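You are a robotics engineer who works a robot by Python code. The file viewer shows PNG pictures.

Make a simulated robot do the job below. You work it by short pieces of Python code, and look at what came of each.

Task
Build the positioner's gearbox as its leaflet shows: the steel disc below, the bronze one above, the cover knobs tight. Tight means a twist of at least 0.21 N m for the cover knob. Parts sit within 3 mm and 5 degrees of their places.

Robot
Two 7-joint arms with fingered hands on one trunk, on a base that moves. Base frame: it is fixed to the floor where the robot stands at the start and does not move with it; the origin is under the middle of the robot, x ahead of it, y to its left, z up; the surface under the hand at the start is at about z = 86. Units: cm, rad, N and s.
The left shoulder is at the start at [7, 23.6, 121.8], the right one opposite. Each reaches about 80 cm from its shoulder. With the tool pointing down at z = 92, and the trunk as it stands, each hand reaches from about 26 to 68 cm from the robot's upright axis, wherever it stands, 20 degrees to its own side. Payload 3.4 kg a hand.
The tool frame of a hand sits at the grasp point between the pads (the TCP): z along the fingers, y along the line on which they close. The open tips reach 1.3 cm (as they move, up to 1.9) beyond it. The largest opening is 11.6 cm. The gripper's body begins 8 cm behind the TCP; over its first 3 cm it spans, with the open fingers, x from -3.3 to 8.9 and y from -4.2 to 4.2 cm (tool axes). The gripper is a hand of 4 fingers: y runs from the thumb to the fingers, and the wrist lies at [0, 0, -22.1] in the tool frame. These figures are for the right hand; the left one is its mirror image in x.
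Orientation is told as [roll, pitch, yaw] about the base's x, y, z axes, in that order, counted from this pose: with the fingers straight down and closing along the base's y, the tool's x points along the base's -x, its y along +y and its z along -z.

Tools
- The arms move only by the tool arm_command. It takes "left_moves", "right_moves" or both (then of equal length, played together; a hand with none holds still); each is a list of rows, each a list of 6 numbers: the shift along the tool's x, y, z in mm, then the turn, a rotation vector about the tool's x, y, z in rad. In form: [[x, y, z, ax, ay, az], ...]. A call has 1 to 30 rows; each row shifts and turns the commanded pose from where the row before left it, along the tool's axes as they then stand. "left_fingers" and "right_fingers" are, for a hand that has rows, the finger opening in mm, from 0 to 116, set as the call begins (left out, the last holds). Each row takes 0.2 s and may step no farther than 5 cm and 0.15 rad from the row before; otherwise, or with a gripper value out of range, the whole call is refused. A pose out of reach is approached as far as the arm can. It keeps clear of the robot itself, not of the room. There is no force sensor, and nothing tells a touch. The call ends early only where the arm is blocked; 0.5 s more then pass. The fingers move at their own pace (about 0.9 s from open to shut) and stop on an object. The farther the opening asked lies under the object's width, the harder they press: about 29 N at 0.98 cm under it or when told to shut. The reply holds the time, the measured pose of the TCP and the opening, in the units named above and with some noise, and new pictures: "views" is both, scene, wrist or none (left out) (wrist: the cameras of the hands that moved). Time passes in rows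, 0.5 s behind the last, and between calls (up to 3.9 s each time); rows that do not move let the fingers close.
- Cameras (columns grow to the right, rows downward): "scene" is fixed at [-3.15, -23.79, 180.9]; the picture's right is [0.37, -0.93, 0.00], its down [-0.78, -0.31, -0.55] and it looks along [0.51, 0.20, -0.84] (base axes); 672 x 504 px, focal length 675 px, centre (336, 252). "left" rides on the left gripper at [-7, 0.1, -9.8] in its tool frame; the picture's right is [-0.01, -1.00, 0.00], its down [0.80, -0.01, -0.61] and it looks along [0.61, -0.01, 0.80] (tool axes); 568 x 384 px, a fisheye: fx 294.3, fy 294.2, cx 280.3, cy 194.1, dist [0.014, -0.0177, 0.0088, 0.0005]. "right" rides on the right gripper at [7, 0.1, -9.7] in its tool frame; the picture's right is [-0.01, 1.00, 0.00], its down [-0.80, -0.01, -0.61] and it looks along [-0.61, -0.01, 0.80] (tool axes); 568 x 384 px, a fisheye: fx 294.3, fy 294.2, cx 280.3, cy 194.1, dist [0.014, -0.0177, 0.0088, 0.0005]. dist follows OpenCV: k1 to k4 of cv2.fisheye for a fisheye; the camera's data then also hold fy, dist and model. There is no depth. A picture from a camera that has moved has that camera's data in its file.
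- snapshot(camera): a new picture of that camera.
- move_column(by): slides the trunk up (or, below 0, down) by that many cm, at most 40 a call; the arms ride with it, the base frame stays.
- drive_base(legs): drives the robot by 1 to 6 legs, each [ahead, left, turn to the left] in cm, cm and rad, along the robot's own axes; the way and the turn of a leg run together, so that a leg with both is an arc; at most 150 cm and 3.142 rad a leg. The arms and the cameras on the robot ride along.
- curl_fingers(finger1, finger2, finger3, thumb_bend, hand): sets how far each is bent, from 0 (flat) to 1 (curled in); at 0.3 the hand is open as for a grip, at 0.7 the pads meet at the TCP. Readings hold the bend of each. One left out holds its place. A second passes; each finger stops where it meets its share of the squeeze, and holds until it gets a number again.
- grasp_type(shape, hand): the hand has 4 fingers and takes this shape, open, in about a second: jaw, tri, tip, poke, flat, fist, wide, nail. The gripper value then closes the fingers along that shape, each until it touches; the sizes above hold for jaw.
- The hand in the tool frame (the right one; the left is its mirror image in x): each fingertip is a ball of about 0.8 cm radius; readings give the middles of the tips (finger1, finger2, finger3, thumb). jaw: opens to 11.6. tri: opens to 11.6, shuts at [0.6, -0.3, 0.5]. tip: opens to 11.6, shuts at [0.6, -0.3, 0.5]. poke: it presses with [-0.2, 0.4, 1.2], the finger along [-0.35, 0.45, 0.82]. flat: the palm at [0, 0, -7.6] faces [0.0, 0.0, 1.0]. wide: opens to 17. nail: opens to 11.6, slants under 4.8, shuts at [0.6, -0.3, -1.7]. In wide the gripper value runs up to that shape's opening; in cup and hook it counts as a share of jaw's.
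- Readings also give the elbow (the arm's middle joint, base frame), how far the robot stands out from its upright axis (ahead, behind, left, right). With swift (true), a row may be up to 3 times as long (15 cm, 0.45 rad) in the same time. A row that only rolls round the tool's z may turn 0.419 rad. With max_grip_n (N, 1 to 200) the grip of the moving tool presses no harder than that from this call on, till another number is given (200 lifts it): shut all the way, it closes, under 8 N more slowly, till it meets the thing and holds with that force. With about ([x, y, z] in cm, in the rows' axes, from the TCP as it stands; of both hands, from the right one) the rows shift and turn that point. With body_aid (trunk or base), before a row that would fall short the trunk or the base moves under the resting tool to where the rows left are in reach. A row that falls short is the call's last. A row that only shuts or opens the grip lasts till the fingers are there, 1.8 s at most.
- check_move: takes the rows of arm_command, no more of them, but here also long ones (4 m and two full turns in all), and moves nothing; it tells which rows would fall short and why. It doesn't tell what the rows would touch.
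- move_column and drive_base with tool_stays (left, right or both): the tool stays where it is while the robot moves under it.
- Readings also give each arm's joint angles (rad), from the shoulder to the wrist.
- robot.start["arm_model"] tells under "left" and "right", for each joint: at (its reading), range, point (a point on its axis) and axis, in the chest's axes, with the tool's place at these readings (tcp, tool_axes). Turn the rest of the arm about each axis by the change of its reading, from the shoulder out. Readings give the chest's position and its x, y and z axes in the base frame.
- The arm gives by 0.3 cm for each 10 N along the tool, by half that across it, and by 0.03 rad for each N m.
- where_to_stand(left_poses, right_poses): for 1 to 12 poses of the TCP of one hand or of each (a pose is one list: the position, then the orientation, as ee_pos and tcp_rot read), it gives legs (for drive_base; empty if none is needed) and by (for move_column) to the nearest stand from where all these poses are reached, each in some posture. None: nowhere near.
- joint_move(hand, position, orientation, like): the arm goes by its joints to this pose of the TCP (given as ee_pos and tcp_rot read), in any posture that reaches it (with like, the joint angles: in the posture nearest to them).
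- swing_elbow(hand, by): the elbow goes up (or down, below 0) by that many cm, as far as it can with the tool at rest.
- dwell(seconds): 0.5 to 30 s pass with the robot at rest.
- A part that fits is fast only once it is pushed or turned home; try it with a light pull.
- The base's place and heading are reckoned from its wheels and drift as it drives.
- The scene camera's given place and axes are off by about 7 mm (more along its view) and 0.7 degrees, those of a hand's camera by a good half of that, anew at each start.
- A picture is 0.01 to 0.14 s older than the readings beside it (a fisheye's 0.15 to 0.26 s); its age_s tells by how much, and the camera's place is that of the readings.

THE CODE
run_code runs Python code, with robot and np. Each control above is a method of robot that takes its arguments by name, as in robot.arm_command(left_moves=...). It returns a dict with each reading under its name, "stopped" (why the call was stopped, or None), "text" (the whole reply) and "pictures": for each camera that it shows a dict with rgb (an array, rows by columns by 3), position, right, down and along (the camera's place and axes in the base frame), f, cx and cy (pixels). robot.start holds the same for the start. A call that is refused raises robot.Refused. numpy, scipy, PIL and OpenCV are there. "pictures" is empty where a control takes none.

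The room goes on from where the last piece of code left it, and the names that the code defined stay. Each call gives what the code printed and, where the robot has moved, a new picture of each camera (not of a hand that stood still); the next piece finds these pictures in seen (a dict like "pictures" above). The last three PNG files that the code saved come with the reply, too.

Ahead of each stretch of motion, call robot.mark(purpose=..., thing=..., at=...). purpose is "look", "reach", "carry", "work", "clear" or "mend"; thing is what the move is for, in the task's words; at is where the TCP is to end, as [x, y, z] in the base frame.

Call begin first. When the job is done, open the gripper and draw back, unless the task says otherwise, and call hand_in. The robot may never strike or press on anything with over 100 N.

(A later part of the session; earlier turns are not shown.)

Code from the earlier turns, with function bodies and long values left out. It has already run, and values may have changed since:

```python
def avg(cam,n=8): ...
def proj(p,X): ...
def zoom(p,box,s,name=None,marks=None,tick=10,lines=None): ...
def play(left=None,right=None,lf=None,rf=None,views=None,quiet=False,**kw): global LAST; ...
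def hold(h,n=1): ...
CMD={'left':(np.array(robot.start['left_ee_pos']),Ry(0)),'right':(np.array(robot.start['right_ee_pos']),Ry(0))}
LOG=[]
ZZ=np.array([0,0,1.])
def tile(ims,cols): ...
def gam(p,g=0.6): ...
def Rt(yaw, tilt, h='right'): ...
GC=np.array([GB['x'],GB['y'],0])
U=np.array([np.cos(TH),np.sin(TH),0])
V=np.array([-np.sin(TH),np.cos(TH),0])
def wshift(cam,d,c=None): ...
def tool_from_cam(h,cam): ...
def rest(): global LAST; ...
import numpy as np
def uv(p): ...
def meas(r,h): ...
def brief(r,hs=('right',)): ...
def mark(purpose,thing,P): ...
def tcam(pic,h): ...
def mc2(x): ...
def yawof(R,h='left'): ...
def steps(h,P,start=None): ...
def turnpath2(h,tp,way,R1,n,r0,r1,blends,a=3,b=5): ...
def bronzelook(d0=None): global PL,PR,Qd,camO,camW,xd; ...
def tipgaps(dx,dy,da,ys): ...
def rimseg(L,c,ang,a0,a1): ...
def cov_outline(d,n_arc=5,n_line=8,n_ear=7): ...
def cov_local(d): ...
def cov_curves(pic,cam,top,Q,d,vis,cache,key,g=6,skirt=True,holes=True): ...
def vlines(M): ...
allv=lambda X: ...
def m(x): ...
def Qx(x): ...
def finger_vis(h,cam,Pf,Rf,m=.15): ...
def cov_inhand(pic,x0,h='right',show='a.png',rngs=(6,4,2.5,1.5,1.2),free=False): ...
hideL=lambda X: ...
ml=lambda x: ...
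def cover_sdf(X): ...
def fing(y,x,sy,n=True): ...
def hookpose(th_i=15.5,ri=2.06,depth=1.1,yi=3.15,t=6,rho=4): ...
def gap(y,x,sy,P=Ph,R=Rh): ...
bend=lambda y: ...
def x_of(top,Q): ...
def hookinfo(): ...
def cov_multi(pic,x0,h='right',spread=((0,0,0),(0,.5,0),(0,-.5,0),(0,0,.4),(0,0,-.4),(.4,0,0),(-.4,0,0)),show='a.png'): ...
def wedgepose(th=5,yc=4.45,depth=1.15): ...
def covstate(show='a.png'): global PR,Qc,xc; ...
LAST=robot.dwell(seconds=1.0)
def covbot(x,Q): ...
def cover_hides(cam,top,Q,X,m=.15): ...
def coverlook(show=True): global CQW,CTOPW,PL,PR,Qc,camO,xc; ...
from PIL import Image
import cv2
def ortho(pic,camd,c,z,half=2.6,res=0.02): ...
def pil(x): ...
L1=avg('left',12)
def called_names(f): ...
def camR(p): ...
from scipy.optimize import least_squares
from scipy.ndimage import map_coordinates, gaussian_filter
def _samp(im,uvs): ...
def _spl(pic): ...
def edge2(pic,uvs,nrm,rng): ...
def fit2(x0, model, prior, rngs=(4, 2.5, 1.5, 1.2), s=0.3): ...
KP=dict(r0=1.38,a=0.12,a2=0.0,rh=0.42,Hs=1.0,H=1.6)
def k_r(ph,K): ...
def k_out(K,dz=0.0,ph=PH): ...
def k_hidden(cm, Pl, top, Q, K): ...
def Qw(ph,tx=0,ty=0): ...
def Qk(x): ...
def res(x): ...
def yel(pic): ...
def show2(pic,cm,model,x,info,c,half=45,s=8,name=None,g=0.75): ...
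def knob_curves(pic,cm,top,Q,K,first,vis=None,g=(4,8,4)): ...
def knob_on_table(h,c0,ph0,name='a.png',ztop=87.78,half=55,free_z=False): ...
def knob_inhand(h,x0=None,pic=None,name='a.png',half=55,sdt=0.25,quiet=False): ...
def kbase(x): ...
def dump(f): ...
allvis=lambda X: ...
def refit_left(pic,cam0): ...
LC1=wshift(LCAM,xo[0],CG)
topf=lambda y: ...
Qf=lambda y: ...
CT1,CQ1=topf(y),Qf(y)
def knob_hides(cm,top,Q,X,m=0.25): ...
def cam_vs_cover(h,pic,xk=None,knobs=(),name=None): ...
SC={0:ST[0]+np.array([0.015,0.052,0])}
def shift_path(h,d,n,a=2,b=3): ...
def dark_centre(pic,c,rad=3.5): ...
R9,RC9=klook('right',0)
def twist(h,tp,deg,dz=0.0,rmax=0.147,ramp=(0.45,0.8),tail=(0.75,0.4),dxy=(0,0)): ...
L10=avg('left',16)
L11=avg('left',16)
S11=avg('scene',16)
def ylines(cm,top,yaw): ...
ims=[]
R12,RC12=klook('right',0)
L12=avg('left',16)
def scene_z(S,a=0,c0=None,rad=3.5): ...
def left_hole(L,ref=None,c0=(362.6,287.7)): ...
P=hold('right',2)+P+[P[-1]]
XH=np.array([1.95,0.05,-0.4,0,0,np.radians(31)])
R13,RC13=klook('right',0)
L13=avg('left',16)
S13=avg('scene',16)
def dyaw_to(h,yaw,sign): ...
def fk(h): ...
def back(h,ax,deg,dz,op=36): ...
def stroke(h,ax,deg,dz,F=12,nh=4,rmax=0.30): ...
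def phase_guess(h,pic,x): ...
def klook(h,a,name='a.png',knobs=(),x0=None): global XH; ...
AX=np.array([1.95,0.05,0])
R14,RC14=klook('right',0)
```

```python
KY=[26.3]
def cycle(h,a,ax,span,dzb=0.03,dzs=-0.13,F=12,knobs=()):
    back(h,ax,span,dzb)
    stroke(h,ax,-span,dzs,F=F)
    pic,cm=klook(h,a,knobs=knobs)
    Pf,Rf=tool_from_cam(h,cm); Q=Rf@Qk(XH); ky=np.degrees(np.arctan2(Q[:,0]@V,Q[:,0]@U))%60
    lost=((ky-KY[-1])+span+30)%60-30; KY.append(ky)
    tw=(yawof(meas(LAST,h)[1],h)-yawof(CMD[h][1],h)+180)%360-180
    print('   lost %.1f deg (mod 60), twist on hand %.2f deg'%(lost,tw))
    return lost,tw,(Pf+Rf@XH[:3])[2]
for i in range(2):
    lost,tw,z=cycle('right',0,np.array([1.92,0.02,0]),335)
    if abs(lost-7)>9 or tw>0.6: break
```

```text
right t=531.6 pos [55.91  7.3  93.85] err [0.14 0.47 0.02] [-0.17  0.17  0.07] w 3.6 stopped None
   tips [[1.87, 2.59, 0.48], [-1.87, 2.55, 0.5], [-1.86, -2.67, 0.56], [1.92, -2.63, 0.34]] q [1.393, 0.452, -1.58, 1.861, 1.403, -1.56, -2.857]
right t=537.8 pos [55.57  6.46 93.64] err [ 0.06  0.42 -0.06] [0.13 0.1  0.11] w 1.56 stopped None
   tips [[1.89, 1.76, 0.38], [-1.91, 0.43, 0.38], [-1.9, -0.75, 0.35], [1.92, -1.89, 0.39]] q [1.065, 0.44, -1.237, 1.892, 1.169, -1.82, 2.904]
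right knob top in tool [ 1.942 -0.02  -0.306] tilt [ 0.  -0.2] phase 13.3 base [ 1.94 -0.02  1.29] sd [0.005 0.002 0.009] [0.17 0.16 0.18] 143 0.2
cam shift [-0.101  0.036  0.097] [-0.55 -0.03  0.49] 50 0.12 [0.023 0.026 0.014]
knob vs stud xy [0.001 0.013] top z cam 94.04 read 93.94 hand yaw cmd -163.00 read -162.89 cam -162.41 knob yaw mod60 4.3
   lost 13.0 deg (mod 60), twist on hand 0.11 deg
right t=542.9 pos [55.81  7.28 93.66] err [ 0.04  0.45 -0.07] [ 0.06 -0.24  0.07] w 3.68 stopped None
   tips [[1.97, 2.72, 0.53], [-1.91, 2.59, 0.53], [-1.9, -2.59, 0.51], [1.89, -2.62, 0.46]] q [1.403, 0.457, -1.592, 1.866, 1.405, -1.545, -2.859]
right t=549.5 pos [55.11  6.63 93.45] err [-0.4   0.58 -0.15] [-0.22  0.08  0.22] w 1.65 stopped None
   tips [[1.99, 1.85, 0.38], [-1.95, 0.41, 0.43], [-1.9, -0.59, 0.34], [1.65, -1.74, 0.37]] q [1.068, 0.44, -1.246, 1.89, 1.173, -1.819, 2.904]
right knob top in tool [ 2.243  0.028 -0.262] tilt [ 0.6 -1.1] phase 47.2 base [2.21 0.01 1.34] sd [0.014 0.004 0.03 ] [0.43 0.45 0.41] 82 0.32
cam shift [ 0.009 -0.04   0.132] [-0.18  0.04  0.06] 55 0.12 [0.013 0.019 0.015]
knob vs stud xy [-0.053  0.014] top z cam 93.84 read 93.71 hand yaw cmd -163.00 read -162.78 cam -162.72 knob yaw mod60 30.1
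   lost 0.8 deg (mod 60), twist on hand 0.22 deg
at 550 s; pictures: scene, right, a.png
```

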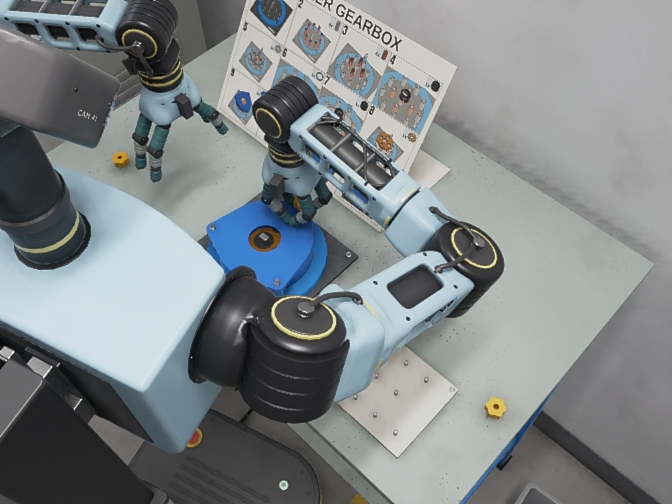

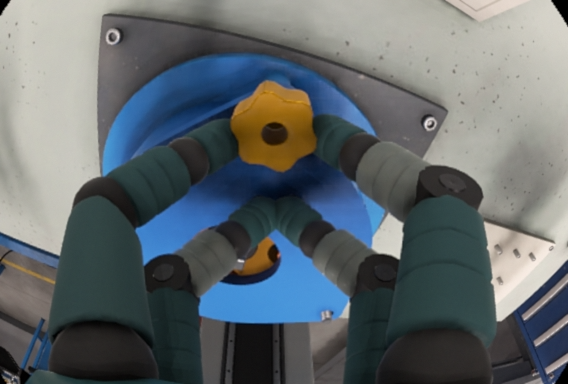

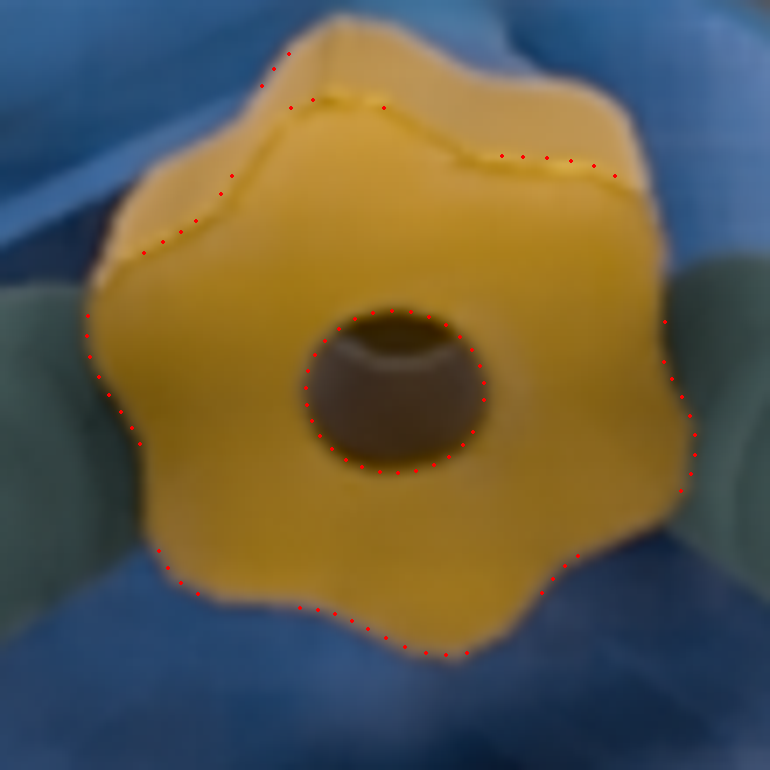

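```python
rest(); brief(LAST,['left','right'])
for e in LOG[-14:]+[LAST]:
    print(e['clock'],e['robot x, y, heading'],e['chest position'],np.round(e['chest axes'][0],4),np.round(e['chest axes'][2],4),e['right_ee_pos'],e['left_ee_pos'],e['trunk travel left (down, up)'])
print(LOG[-1]['text'][:1500])
R15,RC15=klook('right',0)
```

```text
left t=550.0 pos [ 55.86  25.74 100.88] err [-0.15  0.45 -0.12] [ 0.01 -0.13  0.19] w 11.67 stopped None
   tips [[-1.89, 6.64, 0.48], [1.81, 6.61, 0.37], [1.91, -6.71, 0.42], [-1.86, -6.63, 0.4]] q [1.552, 0.876, -1.522, 2.136, -1.546, 1.59, 0.962]
right t=550.0 pos [55.12  6.63 93.45] err [-0.39  0.58 -0.15] [-0.34  0.09  0.22] w 1.65 stopped None
   tips [[1.99, 1.85, 0.38], [-1.95, 0.41, 0.43], [-1.9, -0.59, 0.34], [1.65, -1.74, 0.37]] q [1.068, 0.44, -1.246, 1.89, 1.173, -1.819, 2.904]
483.6 [18.01, 17.4, -0.087] [16.47, 14.4, 121.67] [ 0.9963 -0.0851  0.0106] [-0.0126 -0.0226  0.9997] [60.12, -37.25, 87.58] [55.89, 26.25, 101.02] [-72.0, 22.0]
489.4 [18.0, 17.4, -0.087] [16.38, 14.86, 121.9] [ 0.9963 -0.085   0.0117] [-0.0135 -0.0199  0.9997] [56.07, 8.17, 99.86] [55.9, 26.26, 101.01] [-72.0, 22.0]
491.6 [18.0, 17.4, -0.087] [16.39, 14.85, 121.9] [ 0.9963 -0.0851  0.0116] [-0.0134 -0.02    0.9997] [56.11, 8.21, 94.44] [55.91, 26.26, 101.01] [-72.0, 22.0]
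493.0 [18.01, 17.4, -0.087] [16.34, 14.86, 121.91] [ 0.9963 -0.0851  0.012 ] [-0.0138 -0.0199  0.9997] [56.02, 8.09, 94.29] [55.88, 26.29, 101.01] [-72.0, 22.0]
496.8 [18.0, 17.4, -0.087] [16.28, 14.62, 121.52] [ 0.9963 -0.0851  0.012 ] [-0.0137 -0.0201  0.9997] [59.3, 7.57, 94.23] [55.88, 26.27, 101.02] [-72.0, 22.0]
502.4 [18.01, 17.4, -0.087] [16.26, 14.79, 121.74] [ 0.9963 -0.0851  0.0117] [-0.0135 -0.0199  0.9997] [55.63, 6.68, 94.0] [55.91, 26.26, 101.01] [-72.0, 22.0]
508.7 [18.01, 17.4, -0.087] [16.28, 14.79, 121.7] [ 0.9963 -0.0851  0.0116] [-0.0133 -0.0199  0.9997] [56.63, 8.41, 93.94] [55.92, 26.26, 101.01] [-72.0, 22.0]
514.8 [18.01, 17.4, -0.087] [16.29, 14.84, 121.72] [ 0.9963 -0.0851  0.0119] [-0.0136 -0.0193  0.9997] [55.76, 6.67, 93.81] [55.93, 26.28, 101.0] [-72.0, 22.0]
520.2 [18.0, 17.4, -0.087] [16.35, 14.67, 121.62] [ 0.9963 -0.085   0.0116] [-0.0134 -0.02    0.9997] [56.01, 7.88, 94.08] [55.91, 26.26, 101.01] [-72.0, 22.0]
526.3 [18.01, 17.4, -0.087] [16.26, 14.82, 121.66] [ 0.9963 -0.0851  0.0121] [-0.0138 -0.0195  0.9997] [55.72, 7.12, 94.0] [55.89, 26.29, 101.01] [-72.0, 22.0]
531.6 [18.01, 17.4, -0.087] [16.22, 14.71, 121.86] [ 0.9963 -0.0851  0.0116] [-0.0134 -0.0199  0.9997] [56.01, 7.88, 93.96] [55.91, 26.28, 101.01] [-72.0, 22.0]
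537.8 [18.0, 17.4, -0.087] [16.33, 14.88, 121.54] [ 0.9963 -0.085   0.0119] [-0.0136 -0.0196  0.9997] [55.67, 7.04, 93.75] [55.93, 26.26, 101.0] [-72.0, 22.0]
542.9 [18.0, 17.4, -0.087] [16.22, 14.62, 121.83] [ 0.9963 -0.085   0.0116] [-0.0134 -0.02    0.9997] [55.91, 7.86, 93.77] [55.91, 26.26, 101.01] [-72.0, 22.0]
549.5 [17.99, 17.39, -0.087] [15.95, 14.87, 121.36] [ 0.9963 -0.0849  0.0148] [-0.0165 -0.0186  0.9997] [55.21, 7.2, 93.56] [55.77, 26.31, 100.99] [-72.0, 22.0]
550.0 [18.0, 17.4, -0.087] [15.96, 14.89, 121.36] [ 0.9963 -0.0851  0.0149] [-0.0166 -0.0185  0.9997] [55.22, 7.2, 93.56] [55.79, 26.32, 100.99] [-72.0, 22.0]
clock: 549.5
left_ee_pos: [55.77, 26.31, 100.99]
left_tcp_rot: [-0.002, -0.001, 1.186]
left_grip_width: 11.67
left_shape: wide
left_bend: [0.3, 0.3, 0.29, 0.3]
left_fingertips: [[-1.89, 6.64, 0.48], [1.81, 6.61, 0.37], [1.91, -6.71, 0.42], [-1.86, -6.63, 0.4]]
left_joint angles: [1.552, 0.874, -1.522, 2.138, -1.546, 1.59, 0.962]
left_elbow: [48.37, 57.52, 121.0]
right_ee_pos: [55.21, 7.2, 93.56]
right_tcp_rot: [0.004, -0.001, 3.054]
right_grip_width: 1.65
right_shape: wide
right_bend: [0.63, 0.71, 0.71, 0.62]
right_fingertips: [[1.99, 1.85, 0.38], [-1.95, 0.41, 0.43], [-1.9, -0.59, 0.34], [1.65, -1.74, 0.37]]
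right_joint angles: [1.068, 0.44, -1.246, 1.89, 1.173, -1.819, 2.904]
right_elbow: [45.07, -18.13, 109.2]
right joints allow a turn about the tool's z of: [0.175, -5.934]
trunk travel left (down, up): [-72.0, 22.0]
robot x, y, heading: [17.99, 17.39, -0.087]
stands out: [47.7, 26.6, 46.5, 41.4]
chest position: [15.95, 14.87, 121.36]
chest axes: [[0.9963, -0.0849, 0.0148], [0.0846, 0.9962, 0.0199], [-0.0165, -0.0186, 0.9997]]
right knob top in tool [ 2.306  0.036 -0.379] tilt [0.1 0. ] phase 49.4 base [2.31 0.03 1.22] sd [0.004 0.002 0.008] [0.19 0.14 0.16] 147 0.14
cam shift [ 0.008 -0.04   0.132] [-0.07  0.03  0.04] 55 0.12 [0.013 0.018 0.015]
knob vs stud xy [ 0.018 -0.001] top z cam 93.96 read 93.83 hand yaw cmd -163.00 read -162.78 cam -162.74 knob yaw mod60 27.9
at 550 s; pictures: scene, a.png
```

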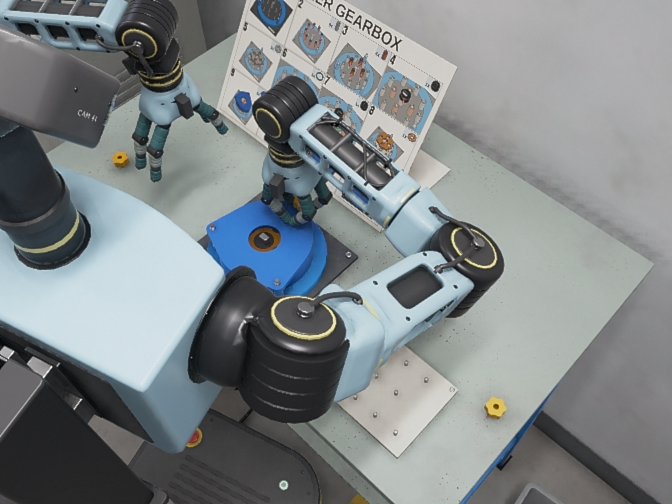

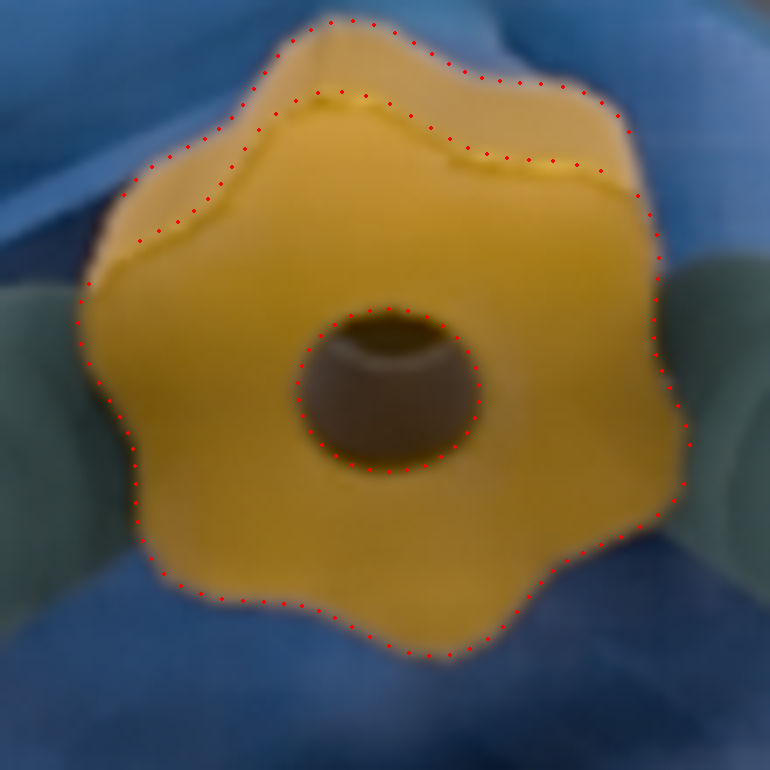

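```python
def ray_(cm,uvs):
    a=(uvs[:,0]-cm['cx'])/cm['f']; b=(uvs[:,1]-cm['cy'])/cm.get('fy',cm['f']); td=np.hypot(a,b); th=td.copy(); k=cm['dist']
    for _ in range(8): th=td/(1+k[0]*th**2+k[1]*th**4+k[2]*th**6+k[3]*th**8)
    s=np.sin(th)/np.maximum(td,1e-9)
    return np.stack([a*s,b*s,np.cos(th)],1)@camR(cm)
def dpose(pa,cma,pb,h,dbg=None):
    # motion of the hand between two pictures, from marks on table, plate and leaflet-free ground
    A=np.clip(pa['rgbf'].mean(2),0,255).astype(np.float32); B=np.clip(pb['rgbf'].mean(2),0,255).astype(np.float32)
    hp=lambda I: np.clip(128+3*(gaussian_filter(I,0.7)-gaussian_filter(I,4))*(120/(gaussian_filter(I,6)+20)),0,255).astype(np.uint8)
    A8,B8=hp(A),hp(B)
    yy,xx=np.mgrid[0:384,0:568]; D=ray_(cma,np.c_[xx.ravel(),yy.ravel()].astype(float))
    t=(86.18-cma['position'][2])/np.minimum(D[:,2],-1e-3); X=cma['position']+t[:,None]*D
    u_=X@U; v_=X@V; g=uv(GC)
    ontab=(D[:,2]<-0.25)&(u_>30)&(u_<57.5)&(v_>-5)&(v_<62)&(np.hypot(u_-g[0],v_-g[1])>12.5)
    m=ontab.reshape(384,568)
    m&=~cover_hides(cma,CT1,CQ1,X[::1],0.8).reshape(384,568) if False else True
    hand=np.zeros((384,568),np.uint8); cv2.fillPoly(hand,[np.array([[10,384],[25,190],[120,110],[215,75],[340,75],[440,110],[545,170],[545,384]])],1)
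    m&=(hand==0)&(np.hypot(xx-284,yy-192)<310)
    p=cv2.goodFeaturesToTrack(A8,250,0.02,6,mask=m.astype(np.uint8),blockSize=5)
    q,st,er=cv2.calcOpticalFlowPyrLK(A8,B8,p,None,winSize=(13,13),maxLevel=2,criteria=(3,40,0.003))
    p2,st2,_=cv2.calcOpticalFlowPyrLK(B8,A8,q,None,winSize=(13,13),maxLevel=2,criteria=(3,40,0.003))
    ok=(st[:,0]==1)&(st2[:,0]==1)&(np.linalg.norm(p2-p,axis=2)[:,0]<0.15)
    p=p[ok,0].astype(float); q=q[ok,0].astype(float)
    d=ray_(cma,p); X=cma['position']+((86.18-cma['position'][2])/d[:,2])[:,None]*d
    pl=(np.abs(X@U-g[0])<12.0)&(np.abs(X@V-g[1])<12.0); X[pl]=(cma['position']+((86.9-cma['position'][2])/d[:,2])[:,None]*d)[pl]
    c=tool_from_cam(h,cma)[0]
    s=least_squares(lambda x: np.r_[((proj(wshift(cma,x,c),X)-q)/0.15).ravel(),x[3:5]/0.004],np.zeros(6),loss='cauchy')
    sd=np.sqrt(np.diag(np.linalg.inv(s.jac.T@s.jac)))
    print('hand moved',np.round(s.x[:3],3),'turn deg',np.round(np.degrees(s.x[3:]),3),'sd yaw %.3f'%np.degrees(sd[5]),'n',len(p),'med px %.2f'%(np.median(np.abs(s.fun[:-2]))*0.15))
    if dbg:
        I=cv2.cvtColor(A8,cv2.COLOR_GRAY2RGB)
        for a_,b_ in zip(p,q): cv2.line(I,tuple(np.round(a_).astype(int)),tuple(np.round(a_+3*(b_-a_)).astype(int)),(255,0,0))
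        Image.fromarray(I).resize((1136,768)).save(dbg)
    return s.x
r=play(right=hold('right',2),rf=36)
R16,RC16=klook('right',0)
dpose(R15,RC15,R16,'right','b.png'); print(LAST['chest position'])
L16=avg('left',16); zoom(gam(L16,0.6),(338,252,388,302),14,'c.png',tick=5,lines=ylines(LC1,np.r_[SC[0][:2],93.85],27.9))
```

```text
right t=552.0 pos [55.58  6.56 93.44] err [ 0.07  0.52 -0.16] [-0.23 -0.03  0.16] w 3.56 stopped None
   tips [[1.9, 2.68, 0.54], [-1.88, 2.59, 0.47], [-1.93, -2.63, 0.61], [1.82, -2.59, 0.45]] q [1.07, 0.436, -1.246, 1.892, 1.168, -1.819, 2.911]
right knob top in tool [ 2.341 -0.009 -0.715] tilt [ -0.  -12.9] phase 43.7 base [ 1.98 -0.01  0.84] sd [0.01  0.004 0.024] [0.23 0.92 0.4 ] 44 0.39
cam shift [-0.15  -0.051  0.104] [-0.05 -0.08 -0.1 ] 70 0.11 [0.012 0.017 0.012]
knob vs stud xy [ 0.356 -0.042] top z cam 94.26 read 94.16 hand yaw cmd -163.00 read -162.84 cam -162.94 knob yaw mod60 32.7
hand moved [ 0.357 -0.074 -0.021] turn deg [ 0.031 -0.13  -0.167] sd yaw 0.016 n 28 med px 0.05
[16.27, 14.67, 121.4]
at 552 s; pictures: scene, right, a.png, b.png, c.png
```

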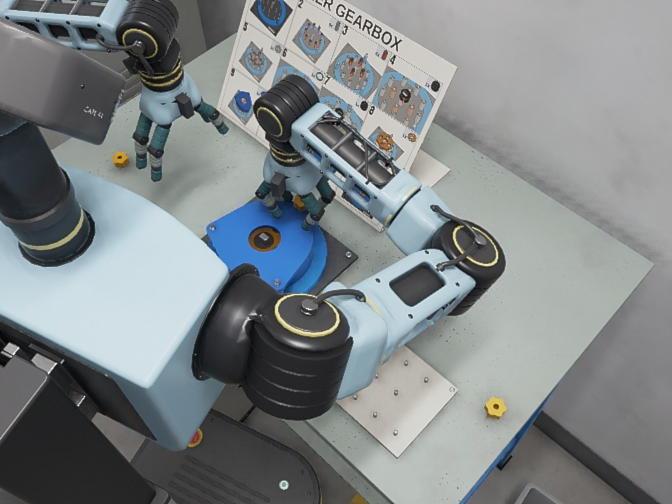

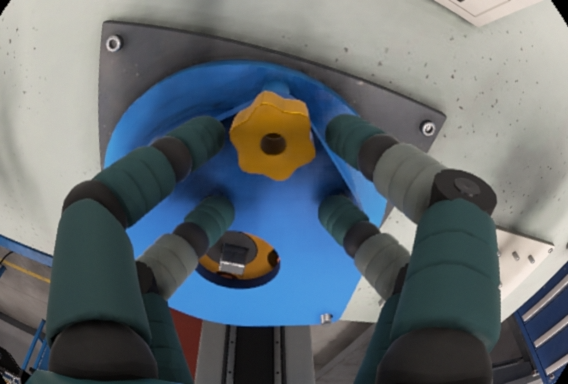

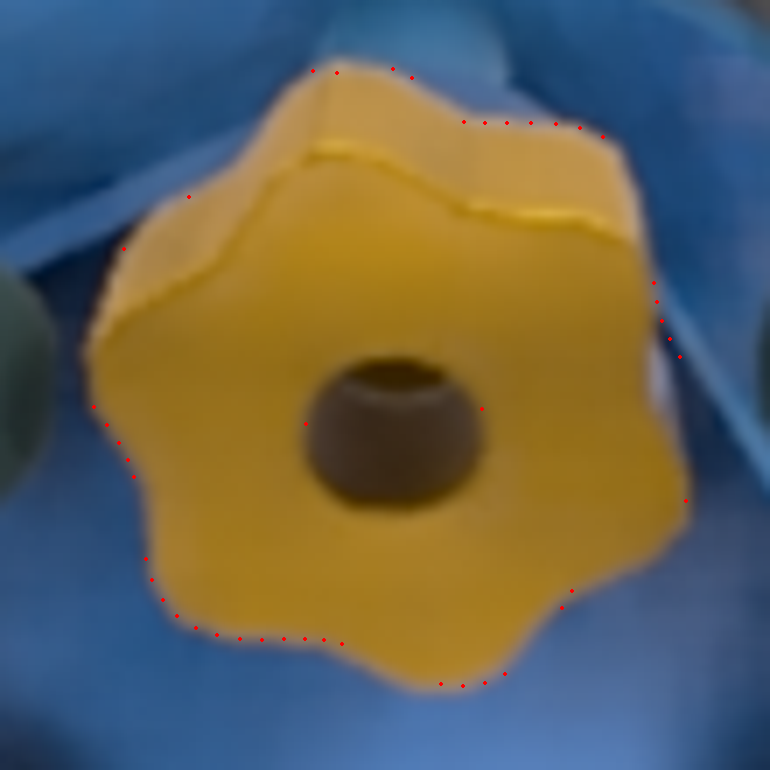

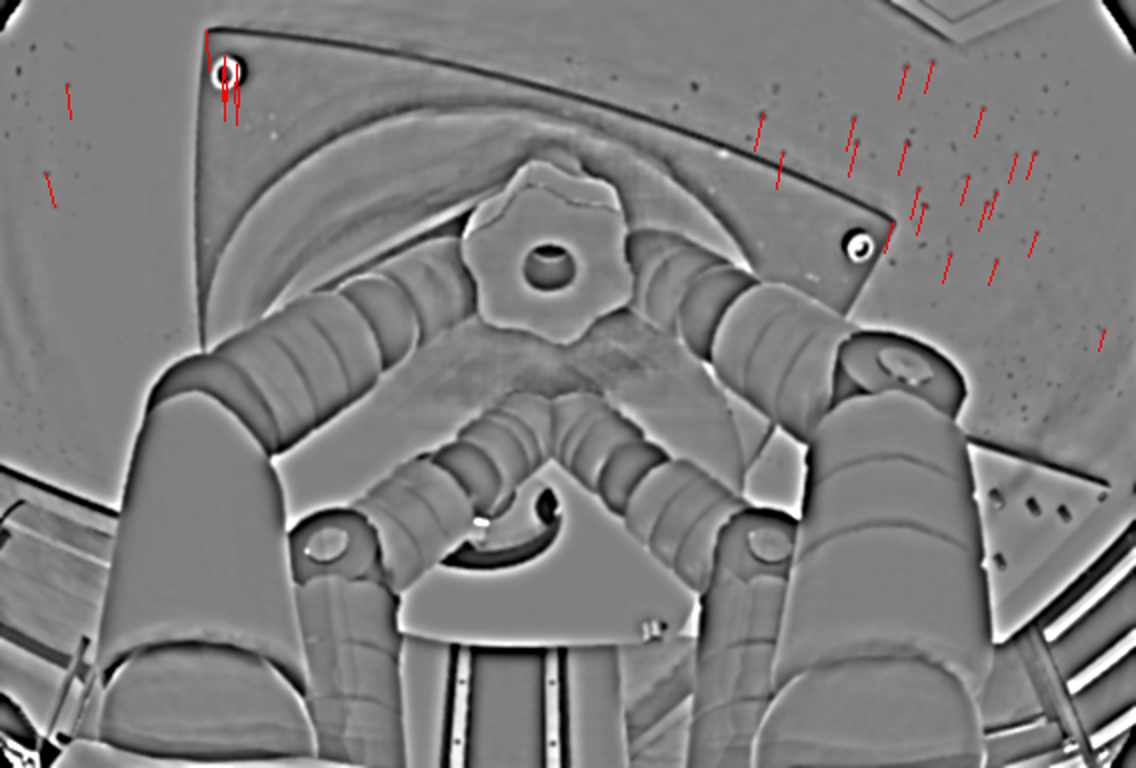

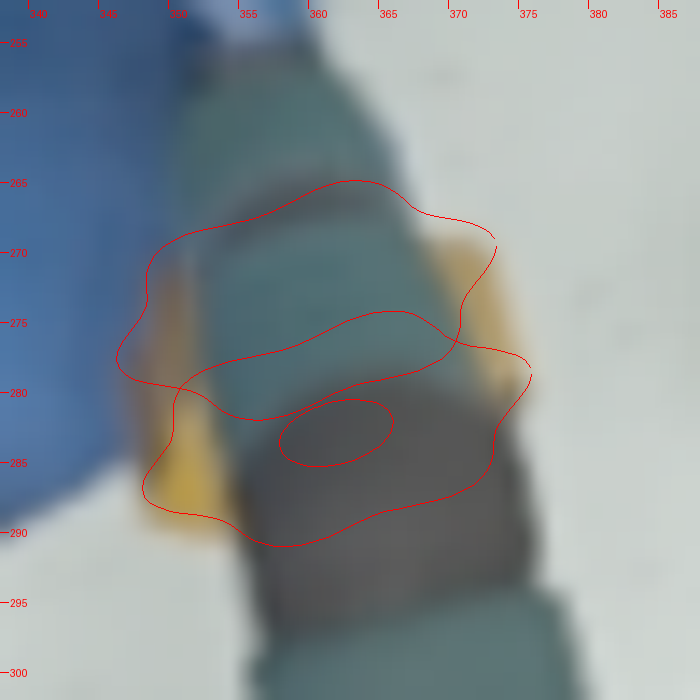

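```python
def hole_centre(pic,cm,guess):
    c=proj(cm,guess); f=gaussian_filter(pic['rgbf'][...,0].astype(float),1.0); Y=gaussian_filter(yel(pic)['rgbf'][...,0],1.0)
    best=None; a=np.linspace(0,2*np.pi,24,endpoint=False)
    for dy in np.arange(-22,23,1.):
        for dx in np.arange(-18,19,1.):
            cc=c+[dx,dy]
            o=map_coordinates(Y,[cc[1]+17*np.sin(a),cc[0]+19*np.cos(a)],order=1); i=map_coordinates(f,[cc[1]+7*np.sin(a),cc[0]+8*np.cos(a)],order=1)
            o2=map_coordinates(f,[cc[1]+14*np.sin(a),cc[0]+16*np.cos(a)],order=1)
            s=np.percentile(o,15)+o2.mean()-i.mean()
            if best is None or s>best[0]: best=(s,cc)
    return best[1]
def knob_level(h,pic,Rw,x0,name=None):
    # knob with a vertical axis, in the tool frame
    cm=tcam(pic,h); up=Rw.T@np.array([0,0,1.]); t=np.array([up[1],-up[0]])
    c=hole_centre(pic,cm,np.array(x0[:3])); d=ray_(cm,c[None])[0]; p=cm['position']+d*(x0[2]-cm['position'][2])/d[2]
    ph=phase_guess(h,pic,np.r_[p,0,0,0])
    full=lambda y: np.r_[y[:3],t,y[3]]
    mod=lambda y,first: knob_curves(pic,cm,y[:3],Qk(full(y)),KP,first)
    y,info=fit2(np.r_[p,ph],mod,lambda y:[0*y[0]],rngs=(4,3,2.5,1.5,1.2))
    if name: show2(pic,cm,mod,y,info,y[:3],name=name,s=7,half=55)
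    return full(y),info
def bore_profile(h,pic,x):
    cm=tcam(pic,h); sx=np.sign(cm['position'][0]); dd=np.arange(0.3,1.7,0.01)
    X=x[:3]+np.stack([np.full_like(dd,-0.3*sx),0*dd,dd],1)
    pr=np.mean([map_coordinates(pic['rgbf'].mean(2),(proj(cm,X+[0,o,0]))[:,::-1].T,order=3) for o in (-0.05,0,0.05)],0)
    return dd,pr
def klook(h,a,name='a.png',knobs=(),x0=None):
    global XH
    pic=avg(h,12); Pm,Rm=meas(LAST,h)
    XH,info=knob_level(h,pic,CMD[h][1],np.array(XH if x0 is None else x0,float),name)
    cm=cam_vs_cover(h,pic,XH,knobs=knobs)
    Pf,Rf=tool_from_cam(h,cm)
    top=Pf+Rf@XH[:3]; Q=Rf@Qk(XH)
    print('knob in tool',np.round(XH[:3],3),'phase %.1f'%np.degrees(XH[5]),info['n'],round(info['med'],2),'| vs stud',np.round((top-SC[a])[:2],3),'top z cam %.2f read %.2f'%(top[2],(Pm+Rm@XH[:3])[2]))
    print('   hand yaw cmd %.2f read %.2f cam %.2f'%(yawof(CMD[h][1],h),yawof(Rm,h),yawof(Rf,h)),'knob yaw mod60 %.1f'%(np.degrees(np.arctan2(Q[:,0]@V,Q[:,0]@U))%60))
    return pic,cm
R16,RC16=klook('right',0,x0=[1.95,0,-0.35,0,0,0])
import matplotlib
ims=[]
for pic in (R9,R12,R13,R14,R15,R16):
    x,info=knob_level('right',pic,Rt(0,0),np.array([1.95,0,-0.3]))
    c=proj(tcam(pic,'right'),x[:3]); c=np.round(c).astype(int)
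    ims.append(zoom(gam(pic,0.5),(c[0]-18,c[1]-18,c[0]+18,c[1]+18),10,tick=100))
    dd,pr=bore_profile('right',pic,x); g=np.gradient(pr); w=(dd>0.6)&(dd<1.3); i=np.argmin(np.where(w,g,0))
    print(np.round(x[:3],2),'dark begins at depth',round(dd[i],2))
tile(ims,3).save('b.png')
```

```text
cam shift [-0.147 -0.053  0.105] [-0.06 -0.07 -0.11] 69 0.1 [0.012 0.017 0.011]
knob in tool [ 1.946 -0.02  -0.412] phase 48.9 148 0.23 | vs stud [-0.033  0.005] top z cam 93.96 read 93.85
   hand yaw cmd -163.00 read -162.84 cam -162.95 knob yaw mod60 28.2
Traceback (most recent call last):
  File "code270", line 39, in <module>
    import matplotlib
ModuleNotFoundError: No module named 'matplotlib'
at 552 s; pictures: a.png
```

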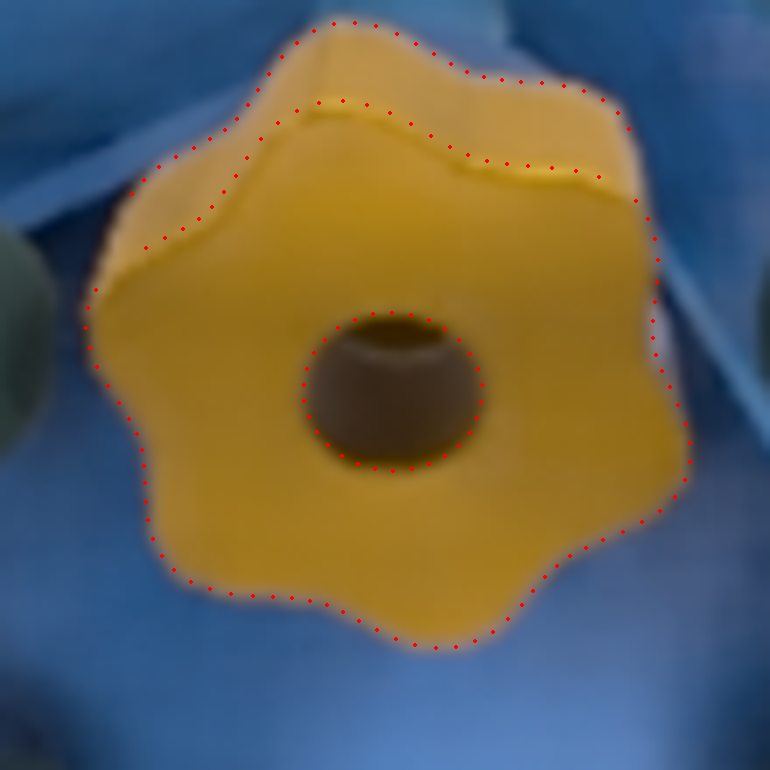

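```python
ims=[]
for pic in (R9,R12,R13,R14,R15,R16):
    x,info=knob_level('right',pic,Rt(0,0),np.array([1.95,0,-0.3]))
    c=proj(tcam(pic,'right'),x[:3]); c=np.round(c).astype(int)
    ims.append(zoom(gam(pic,0.5),(c[0]-18,c[1]-18,c[0]+18,c[1]+18),10,tick=100))
    dd,pr=bore_profile('right',pic,x); g=np.gradient(pr); w=(dd>0.6)&(dd<1.4); i=np.argmin(np.where(w,g,0))
    print(np.round(x[:3],2),'dark begins at depth',round(dd[i],2))
tile(ims,3).save('b.png')
```

```text
[ 1.99  0.08 -0.3 ] dark begins at depth 1.37
[ 1.97  0.07 -0.37] dark begins at depth 1.36
[ 1.97  0.04 -0.49] dark begins at depth 1.31
[ 1.9  -0.02 -0.25] dark begins at depth 1.22
[ 2.31  0.04 -0.38] dark begins at depth 1.06
[ 1.95 -0.02 -0.41] dark begins at depth 1.08
at 552 s; pictures: b.png
```

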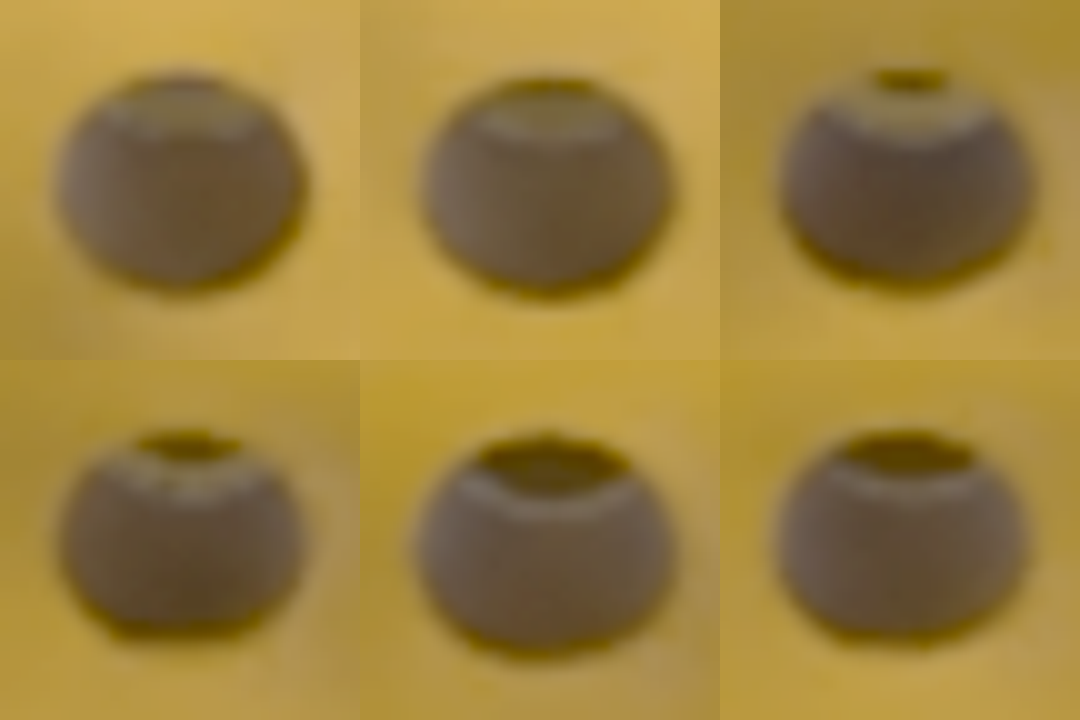

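```python
r=back('right',np.array([1.94,-0.02,0]),100,0.18)
r=play(right=hold('right',8),rf=0,max_grip_n=200)
R17,RC17=klook('right',0,x0=[1.95,0,-0.25,0,0,0]); print(LAST['chest position'])
```

```text
right t=554.2 pos [57.57  4.46 93.73] err [-0.03  0.52 -0.05] [ 0.   -0.06  0.04] w 3.56 stopped None
   tips [[1.9, 2.68, 0.54], [-1.88, 2.59, 0.47], [-1.93, -2.63, 0.61], [1.82, -2.59, 0.45]] q [1.213, 0.511, -1.367, 1.845, 1.281, -1.698, 1.119]
right t=556.6 pos [57.55  4.34 93.59] err [-0.05  0.4  -0.19] [-0.05 -0.12 -0.13] w 1.69 stopped None
   tips [[1.92, 1.91, 0.43], [-1.92, 0.54, 0.42], [-1.81, -0.28, 0.37], [1.83, -1.77, 0.29]] q [1.211, 0.511, -1.368, 1.847, 1.278, -1.7, 1.122]
cam shift [-0.093  0.063  0.152] [-0.03  0.01  0.04] 44 0.1 [0.012 0.022 0.015]
knob in tool [ 1.958  0.031 -0.193] phase 28.4 132 0.26 | vs stud [-0.058  0.019] top z cam 93.93 read 93.78
   hand yaw cmd -63.00 read -63.13 cam -63.09 knob yaw mod60 28.5
[16.27, 14.59, 121.65]
at 557 s; pictures: scene, right, a.png
```

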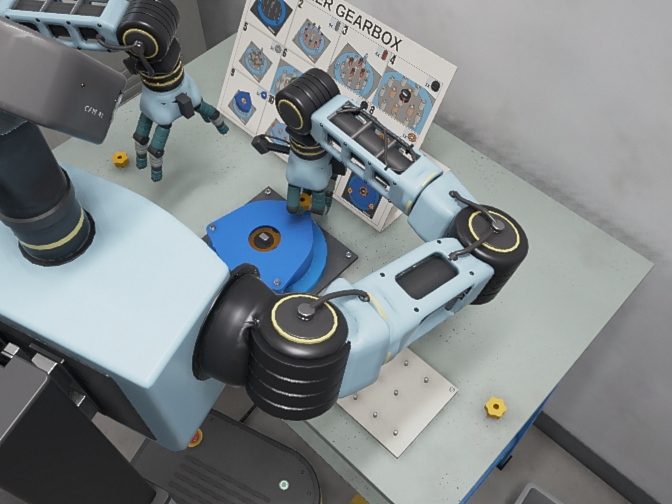

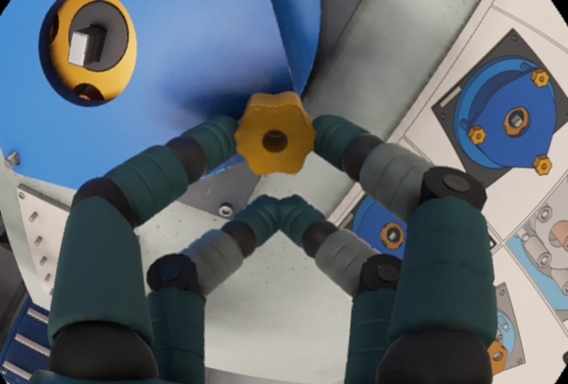

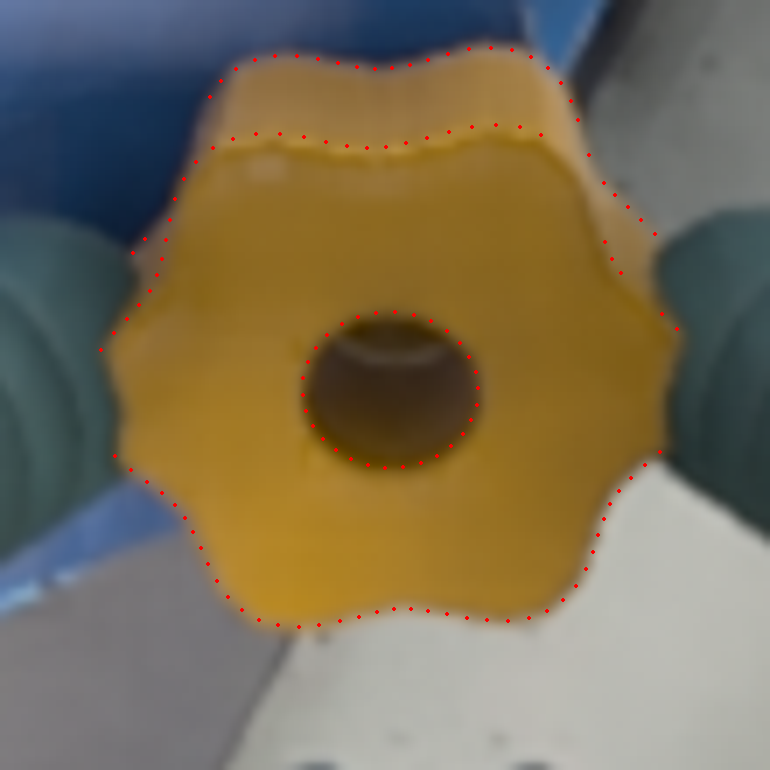

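```python
P=twist('right',np.array([1.92,0.03,0]),-35,0.0,rmax=0.09,ramp=(0.5,),tail=(0.5,))
r=play(right=P+[P[-1]]*3)
R18,RC18=klook('right',0); print(LAST['chest position'],LAST['chest axes'][0])
```

```text
right t=559.4 pos [56.62  4.66 93.68] err [ 0.14  0.44 -0.1 ] [-0.19  0.24  1.12] w 1.56 stopped None
   tips [[1.92, 1.91, 0.43], [-1.92, 0.54, 0.42], [-1.81, -0.28, 0.37], [1.72, -1.67, 0.29]] q [1.18, 0.508, -1.337, 1.883, 1.264, -1.735, 1.738]
cam shift [-0.22   0.014  0.182] [-0.   -0.3  -0.19] 44 0.12 [0.009 0.019 0.022]
knob in tool [ 1.935  0.042 -0.178] phase 57.5 129 0.25 | vs stud [-0.002  0.003] top z cam 94.03 read 93.85
   hand yaw cmd -98.00 read -96.88 cam -97.07 knob yaw mod60 25.4
[16.41, 14.84, 121.38] [0.9963, -0.0851, 0.0113]
at 559 s; pictures: scene, right, a.png
```

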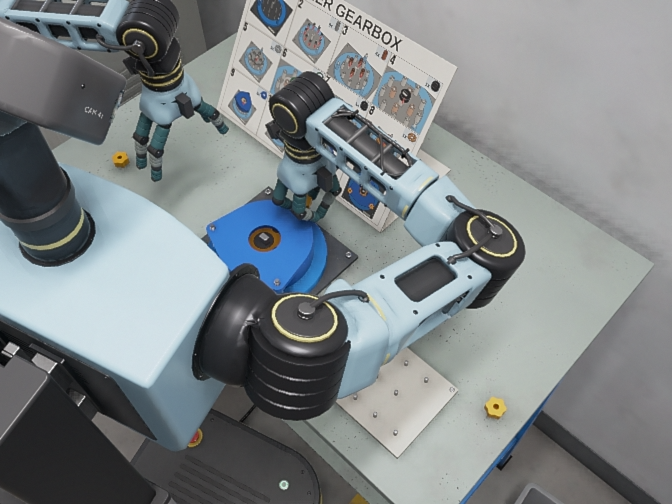

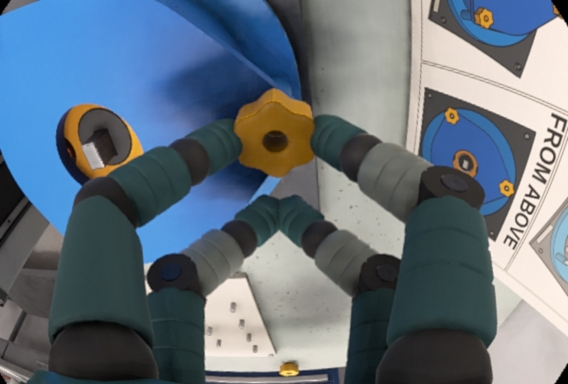

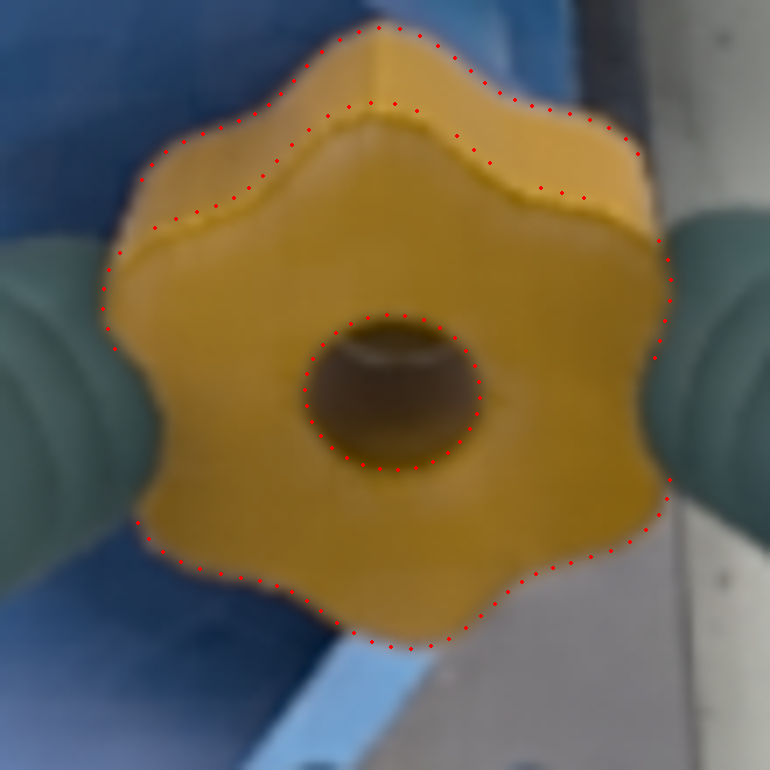

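```python
def dpose2(pa,cma,pb,h,dbg=None,band=None):
    A=np.clip(pa['rgbf'].mean(2),0,255).astype(np.float32); B=np.clip(pb['rgbf'].mean(2),0,255).astype(np.float32)
    hp=lambda I: np.clip(128+2*(gaussian_filter(I,0.7)-gaussian_filter(I,4))*(120/(gaussian_filter(I,6)+20)),0,255).astype(np.uint8)
    A8,B8=hp(A),hp(B); g=uv(GC); c0=cma['position']
    def world(p):
        D=ray_(cma,p); Dz=np.minimum(D[:,2],-1e-3)
        at=lambda z: c0+((z-c0[2])/Dz)[:,None]*D
        X=at(86.18); u_,v_=X@U,X@V; ok=(D[:,2]<-0.2)&(u_>29.5)&(u_<80)&(v_>-15)&(v_<66)
        Xp=at(86.9); pl=(np.abs(Xp@U-g[0])<12.0)&(np.abs(Xp@V-g[1])<12.0); X[pl]=Xp[pl]
        n=26.2*U-15*ZZ; n/=np.linalg.norm(n); o=58.7*U+86.2*ZZ
        t=((o-c0)@n)/np.where(np.abs(D@n)<1e-6,1e-6,D@n); Xl=c0+t[:,None]*D
        lf=(t>0)&(Xl[:,2]>86.3)&(Xl[:,2]<112)&(Xl@V>18.3)&(Xl@V<59.3); X[lf]=Xl[lf]; ok|=lf
        for z,rr in ((88.1,11.6),(90,9.8),(92.2,9.8),(94,10.3)): ok&=np.hypot(*(at(z)-GC)[:,:2].T)>rr
        return X,ok
    yy,xx=np.mgrid[0:384,0:568]; _,m=world(np.c_[xx.ravel(),yy.ravel()].astype(float)); m=m.reshape(384,568)
    hand=np.zeros((384,568),np.uint8); cv2.fillPoly(hand,[np.array([[20,384],[40,190],[130,125],[215,75],[340,75],[430,125],[525,180],[535,384]])],1)
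    m&=(hand==0)&(np.hypot(xx-284,yy-192)<310)
    p=cv2.goodFeaturesToTrack(A8,300,0.01,6,mask=m.astype(np.uint8),blockSize=5)
    kw=dict(winSize=(13,13),maxLevel=2,criteria=(3,40,0.003))
    q,st,er=cv2.calcOpticalFlowPyrLK(A8,B8,p,None,**kw); p2,st2,_=cv2.calcOpticalFlowPyrLK(B8,A8,q,None,**kw)
    ok=(st[:,0]==1)&(st2[:,0]==1)&(np.linalg.norm(p2-p,axis=2)[:,0]<0.15)
    p=p[ok,0].astype(float); q=q[ok,0].astype(float); X,_=world(p)
    c=tool_from_cam(h,cma)[0]
    s=least_squares(lambda x: np.r_[((proj(wshift(cma,x,c),X)-q)/0.15).ravel(),x[3:5]/0.004],np.zeros(6),loss='soft_l1')
    s=least_squares(lambda x: np.r_[((proj(wshift(cma,x,c),X)-q)/0.15).ravel(),x[3:5]/0.004],s.x,loss='cauchy')
    sd=np.sqrt(np.diag(np.linalg.inv(s.jac.T@s.jac)))
    print('hand moved',np.round(s.x[:3],3),'turn deg',np.round(np.degrees(s.x[3:]),3),'sd yaw %.3f'%np.degrees(sd[5]),'n',len(p),'med px %.2f'%(np.median(np.abs(s.fun[:-2]))*0.15),'-> twist %.2f N m'%(-s.x[5]/0.03))
    if dbg:
        I=cv2.cvtColor(A8,cv2.COLOR_GRAY2RGB)
        for a_,b_ in zip(p,q): cv2.line(I,tuple(np.round(a_).astype(int)),tuple(np.round(a_+3*(b_-a_)).astype(int)),(255,0,0))
        Image.fromarray(I).resize((1136,768)).save(dbg)
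    return s.x
mark('clear','cover knob',meas(LAST,'right')[0])
r=play(right=hold('right',2),rf=40)
R19,RC19=klook('right',0)
dpose2(R18,RC18,R19,'right','b.png'); print(LAST['chest position'])
```

```text
right t=560.7 pos [56.4   4.73 93.8 ] err [-0.08  0.51  0.02] [-0.4   0.11  0.15] w 3.91 stopped None
   tips [[1.87, 2.74, 0.52], [-1.93, 2.75, 0.45], [-1.84, -2.85, 0.38], [1.9, -2.77, 0.54]] q [1.18, 0.508, -1.335, 1.887, 1.262, -1.737, 1.758]
cam shift [-0.042  0.012  0.101] [ 0.17 -0.26 -0.15] 52 0.13 [0.008 0.014 0.016]
knob in tool [ 1.912  0.067 -0.113] phase 55.6 149 0.19 | vs stud [-0.007  0.012] top z cam 94.01 read 93.90
   hand yaw cmd -98.00 read -97.85 cam -98.00 knob yaw mod60 26.3
hand moved [-0.035  0.054  0.064] turn deg [-0.03  -0.093 -1.06 ] sd yaw 0.058 n 56 med px 0.04 -> twist 0.62 N m
[16.38, 14.84, 121.38]
at 561 s; pictures: scene, right, a.png, b.png
```

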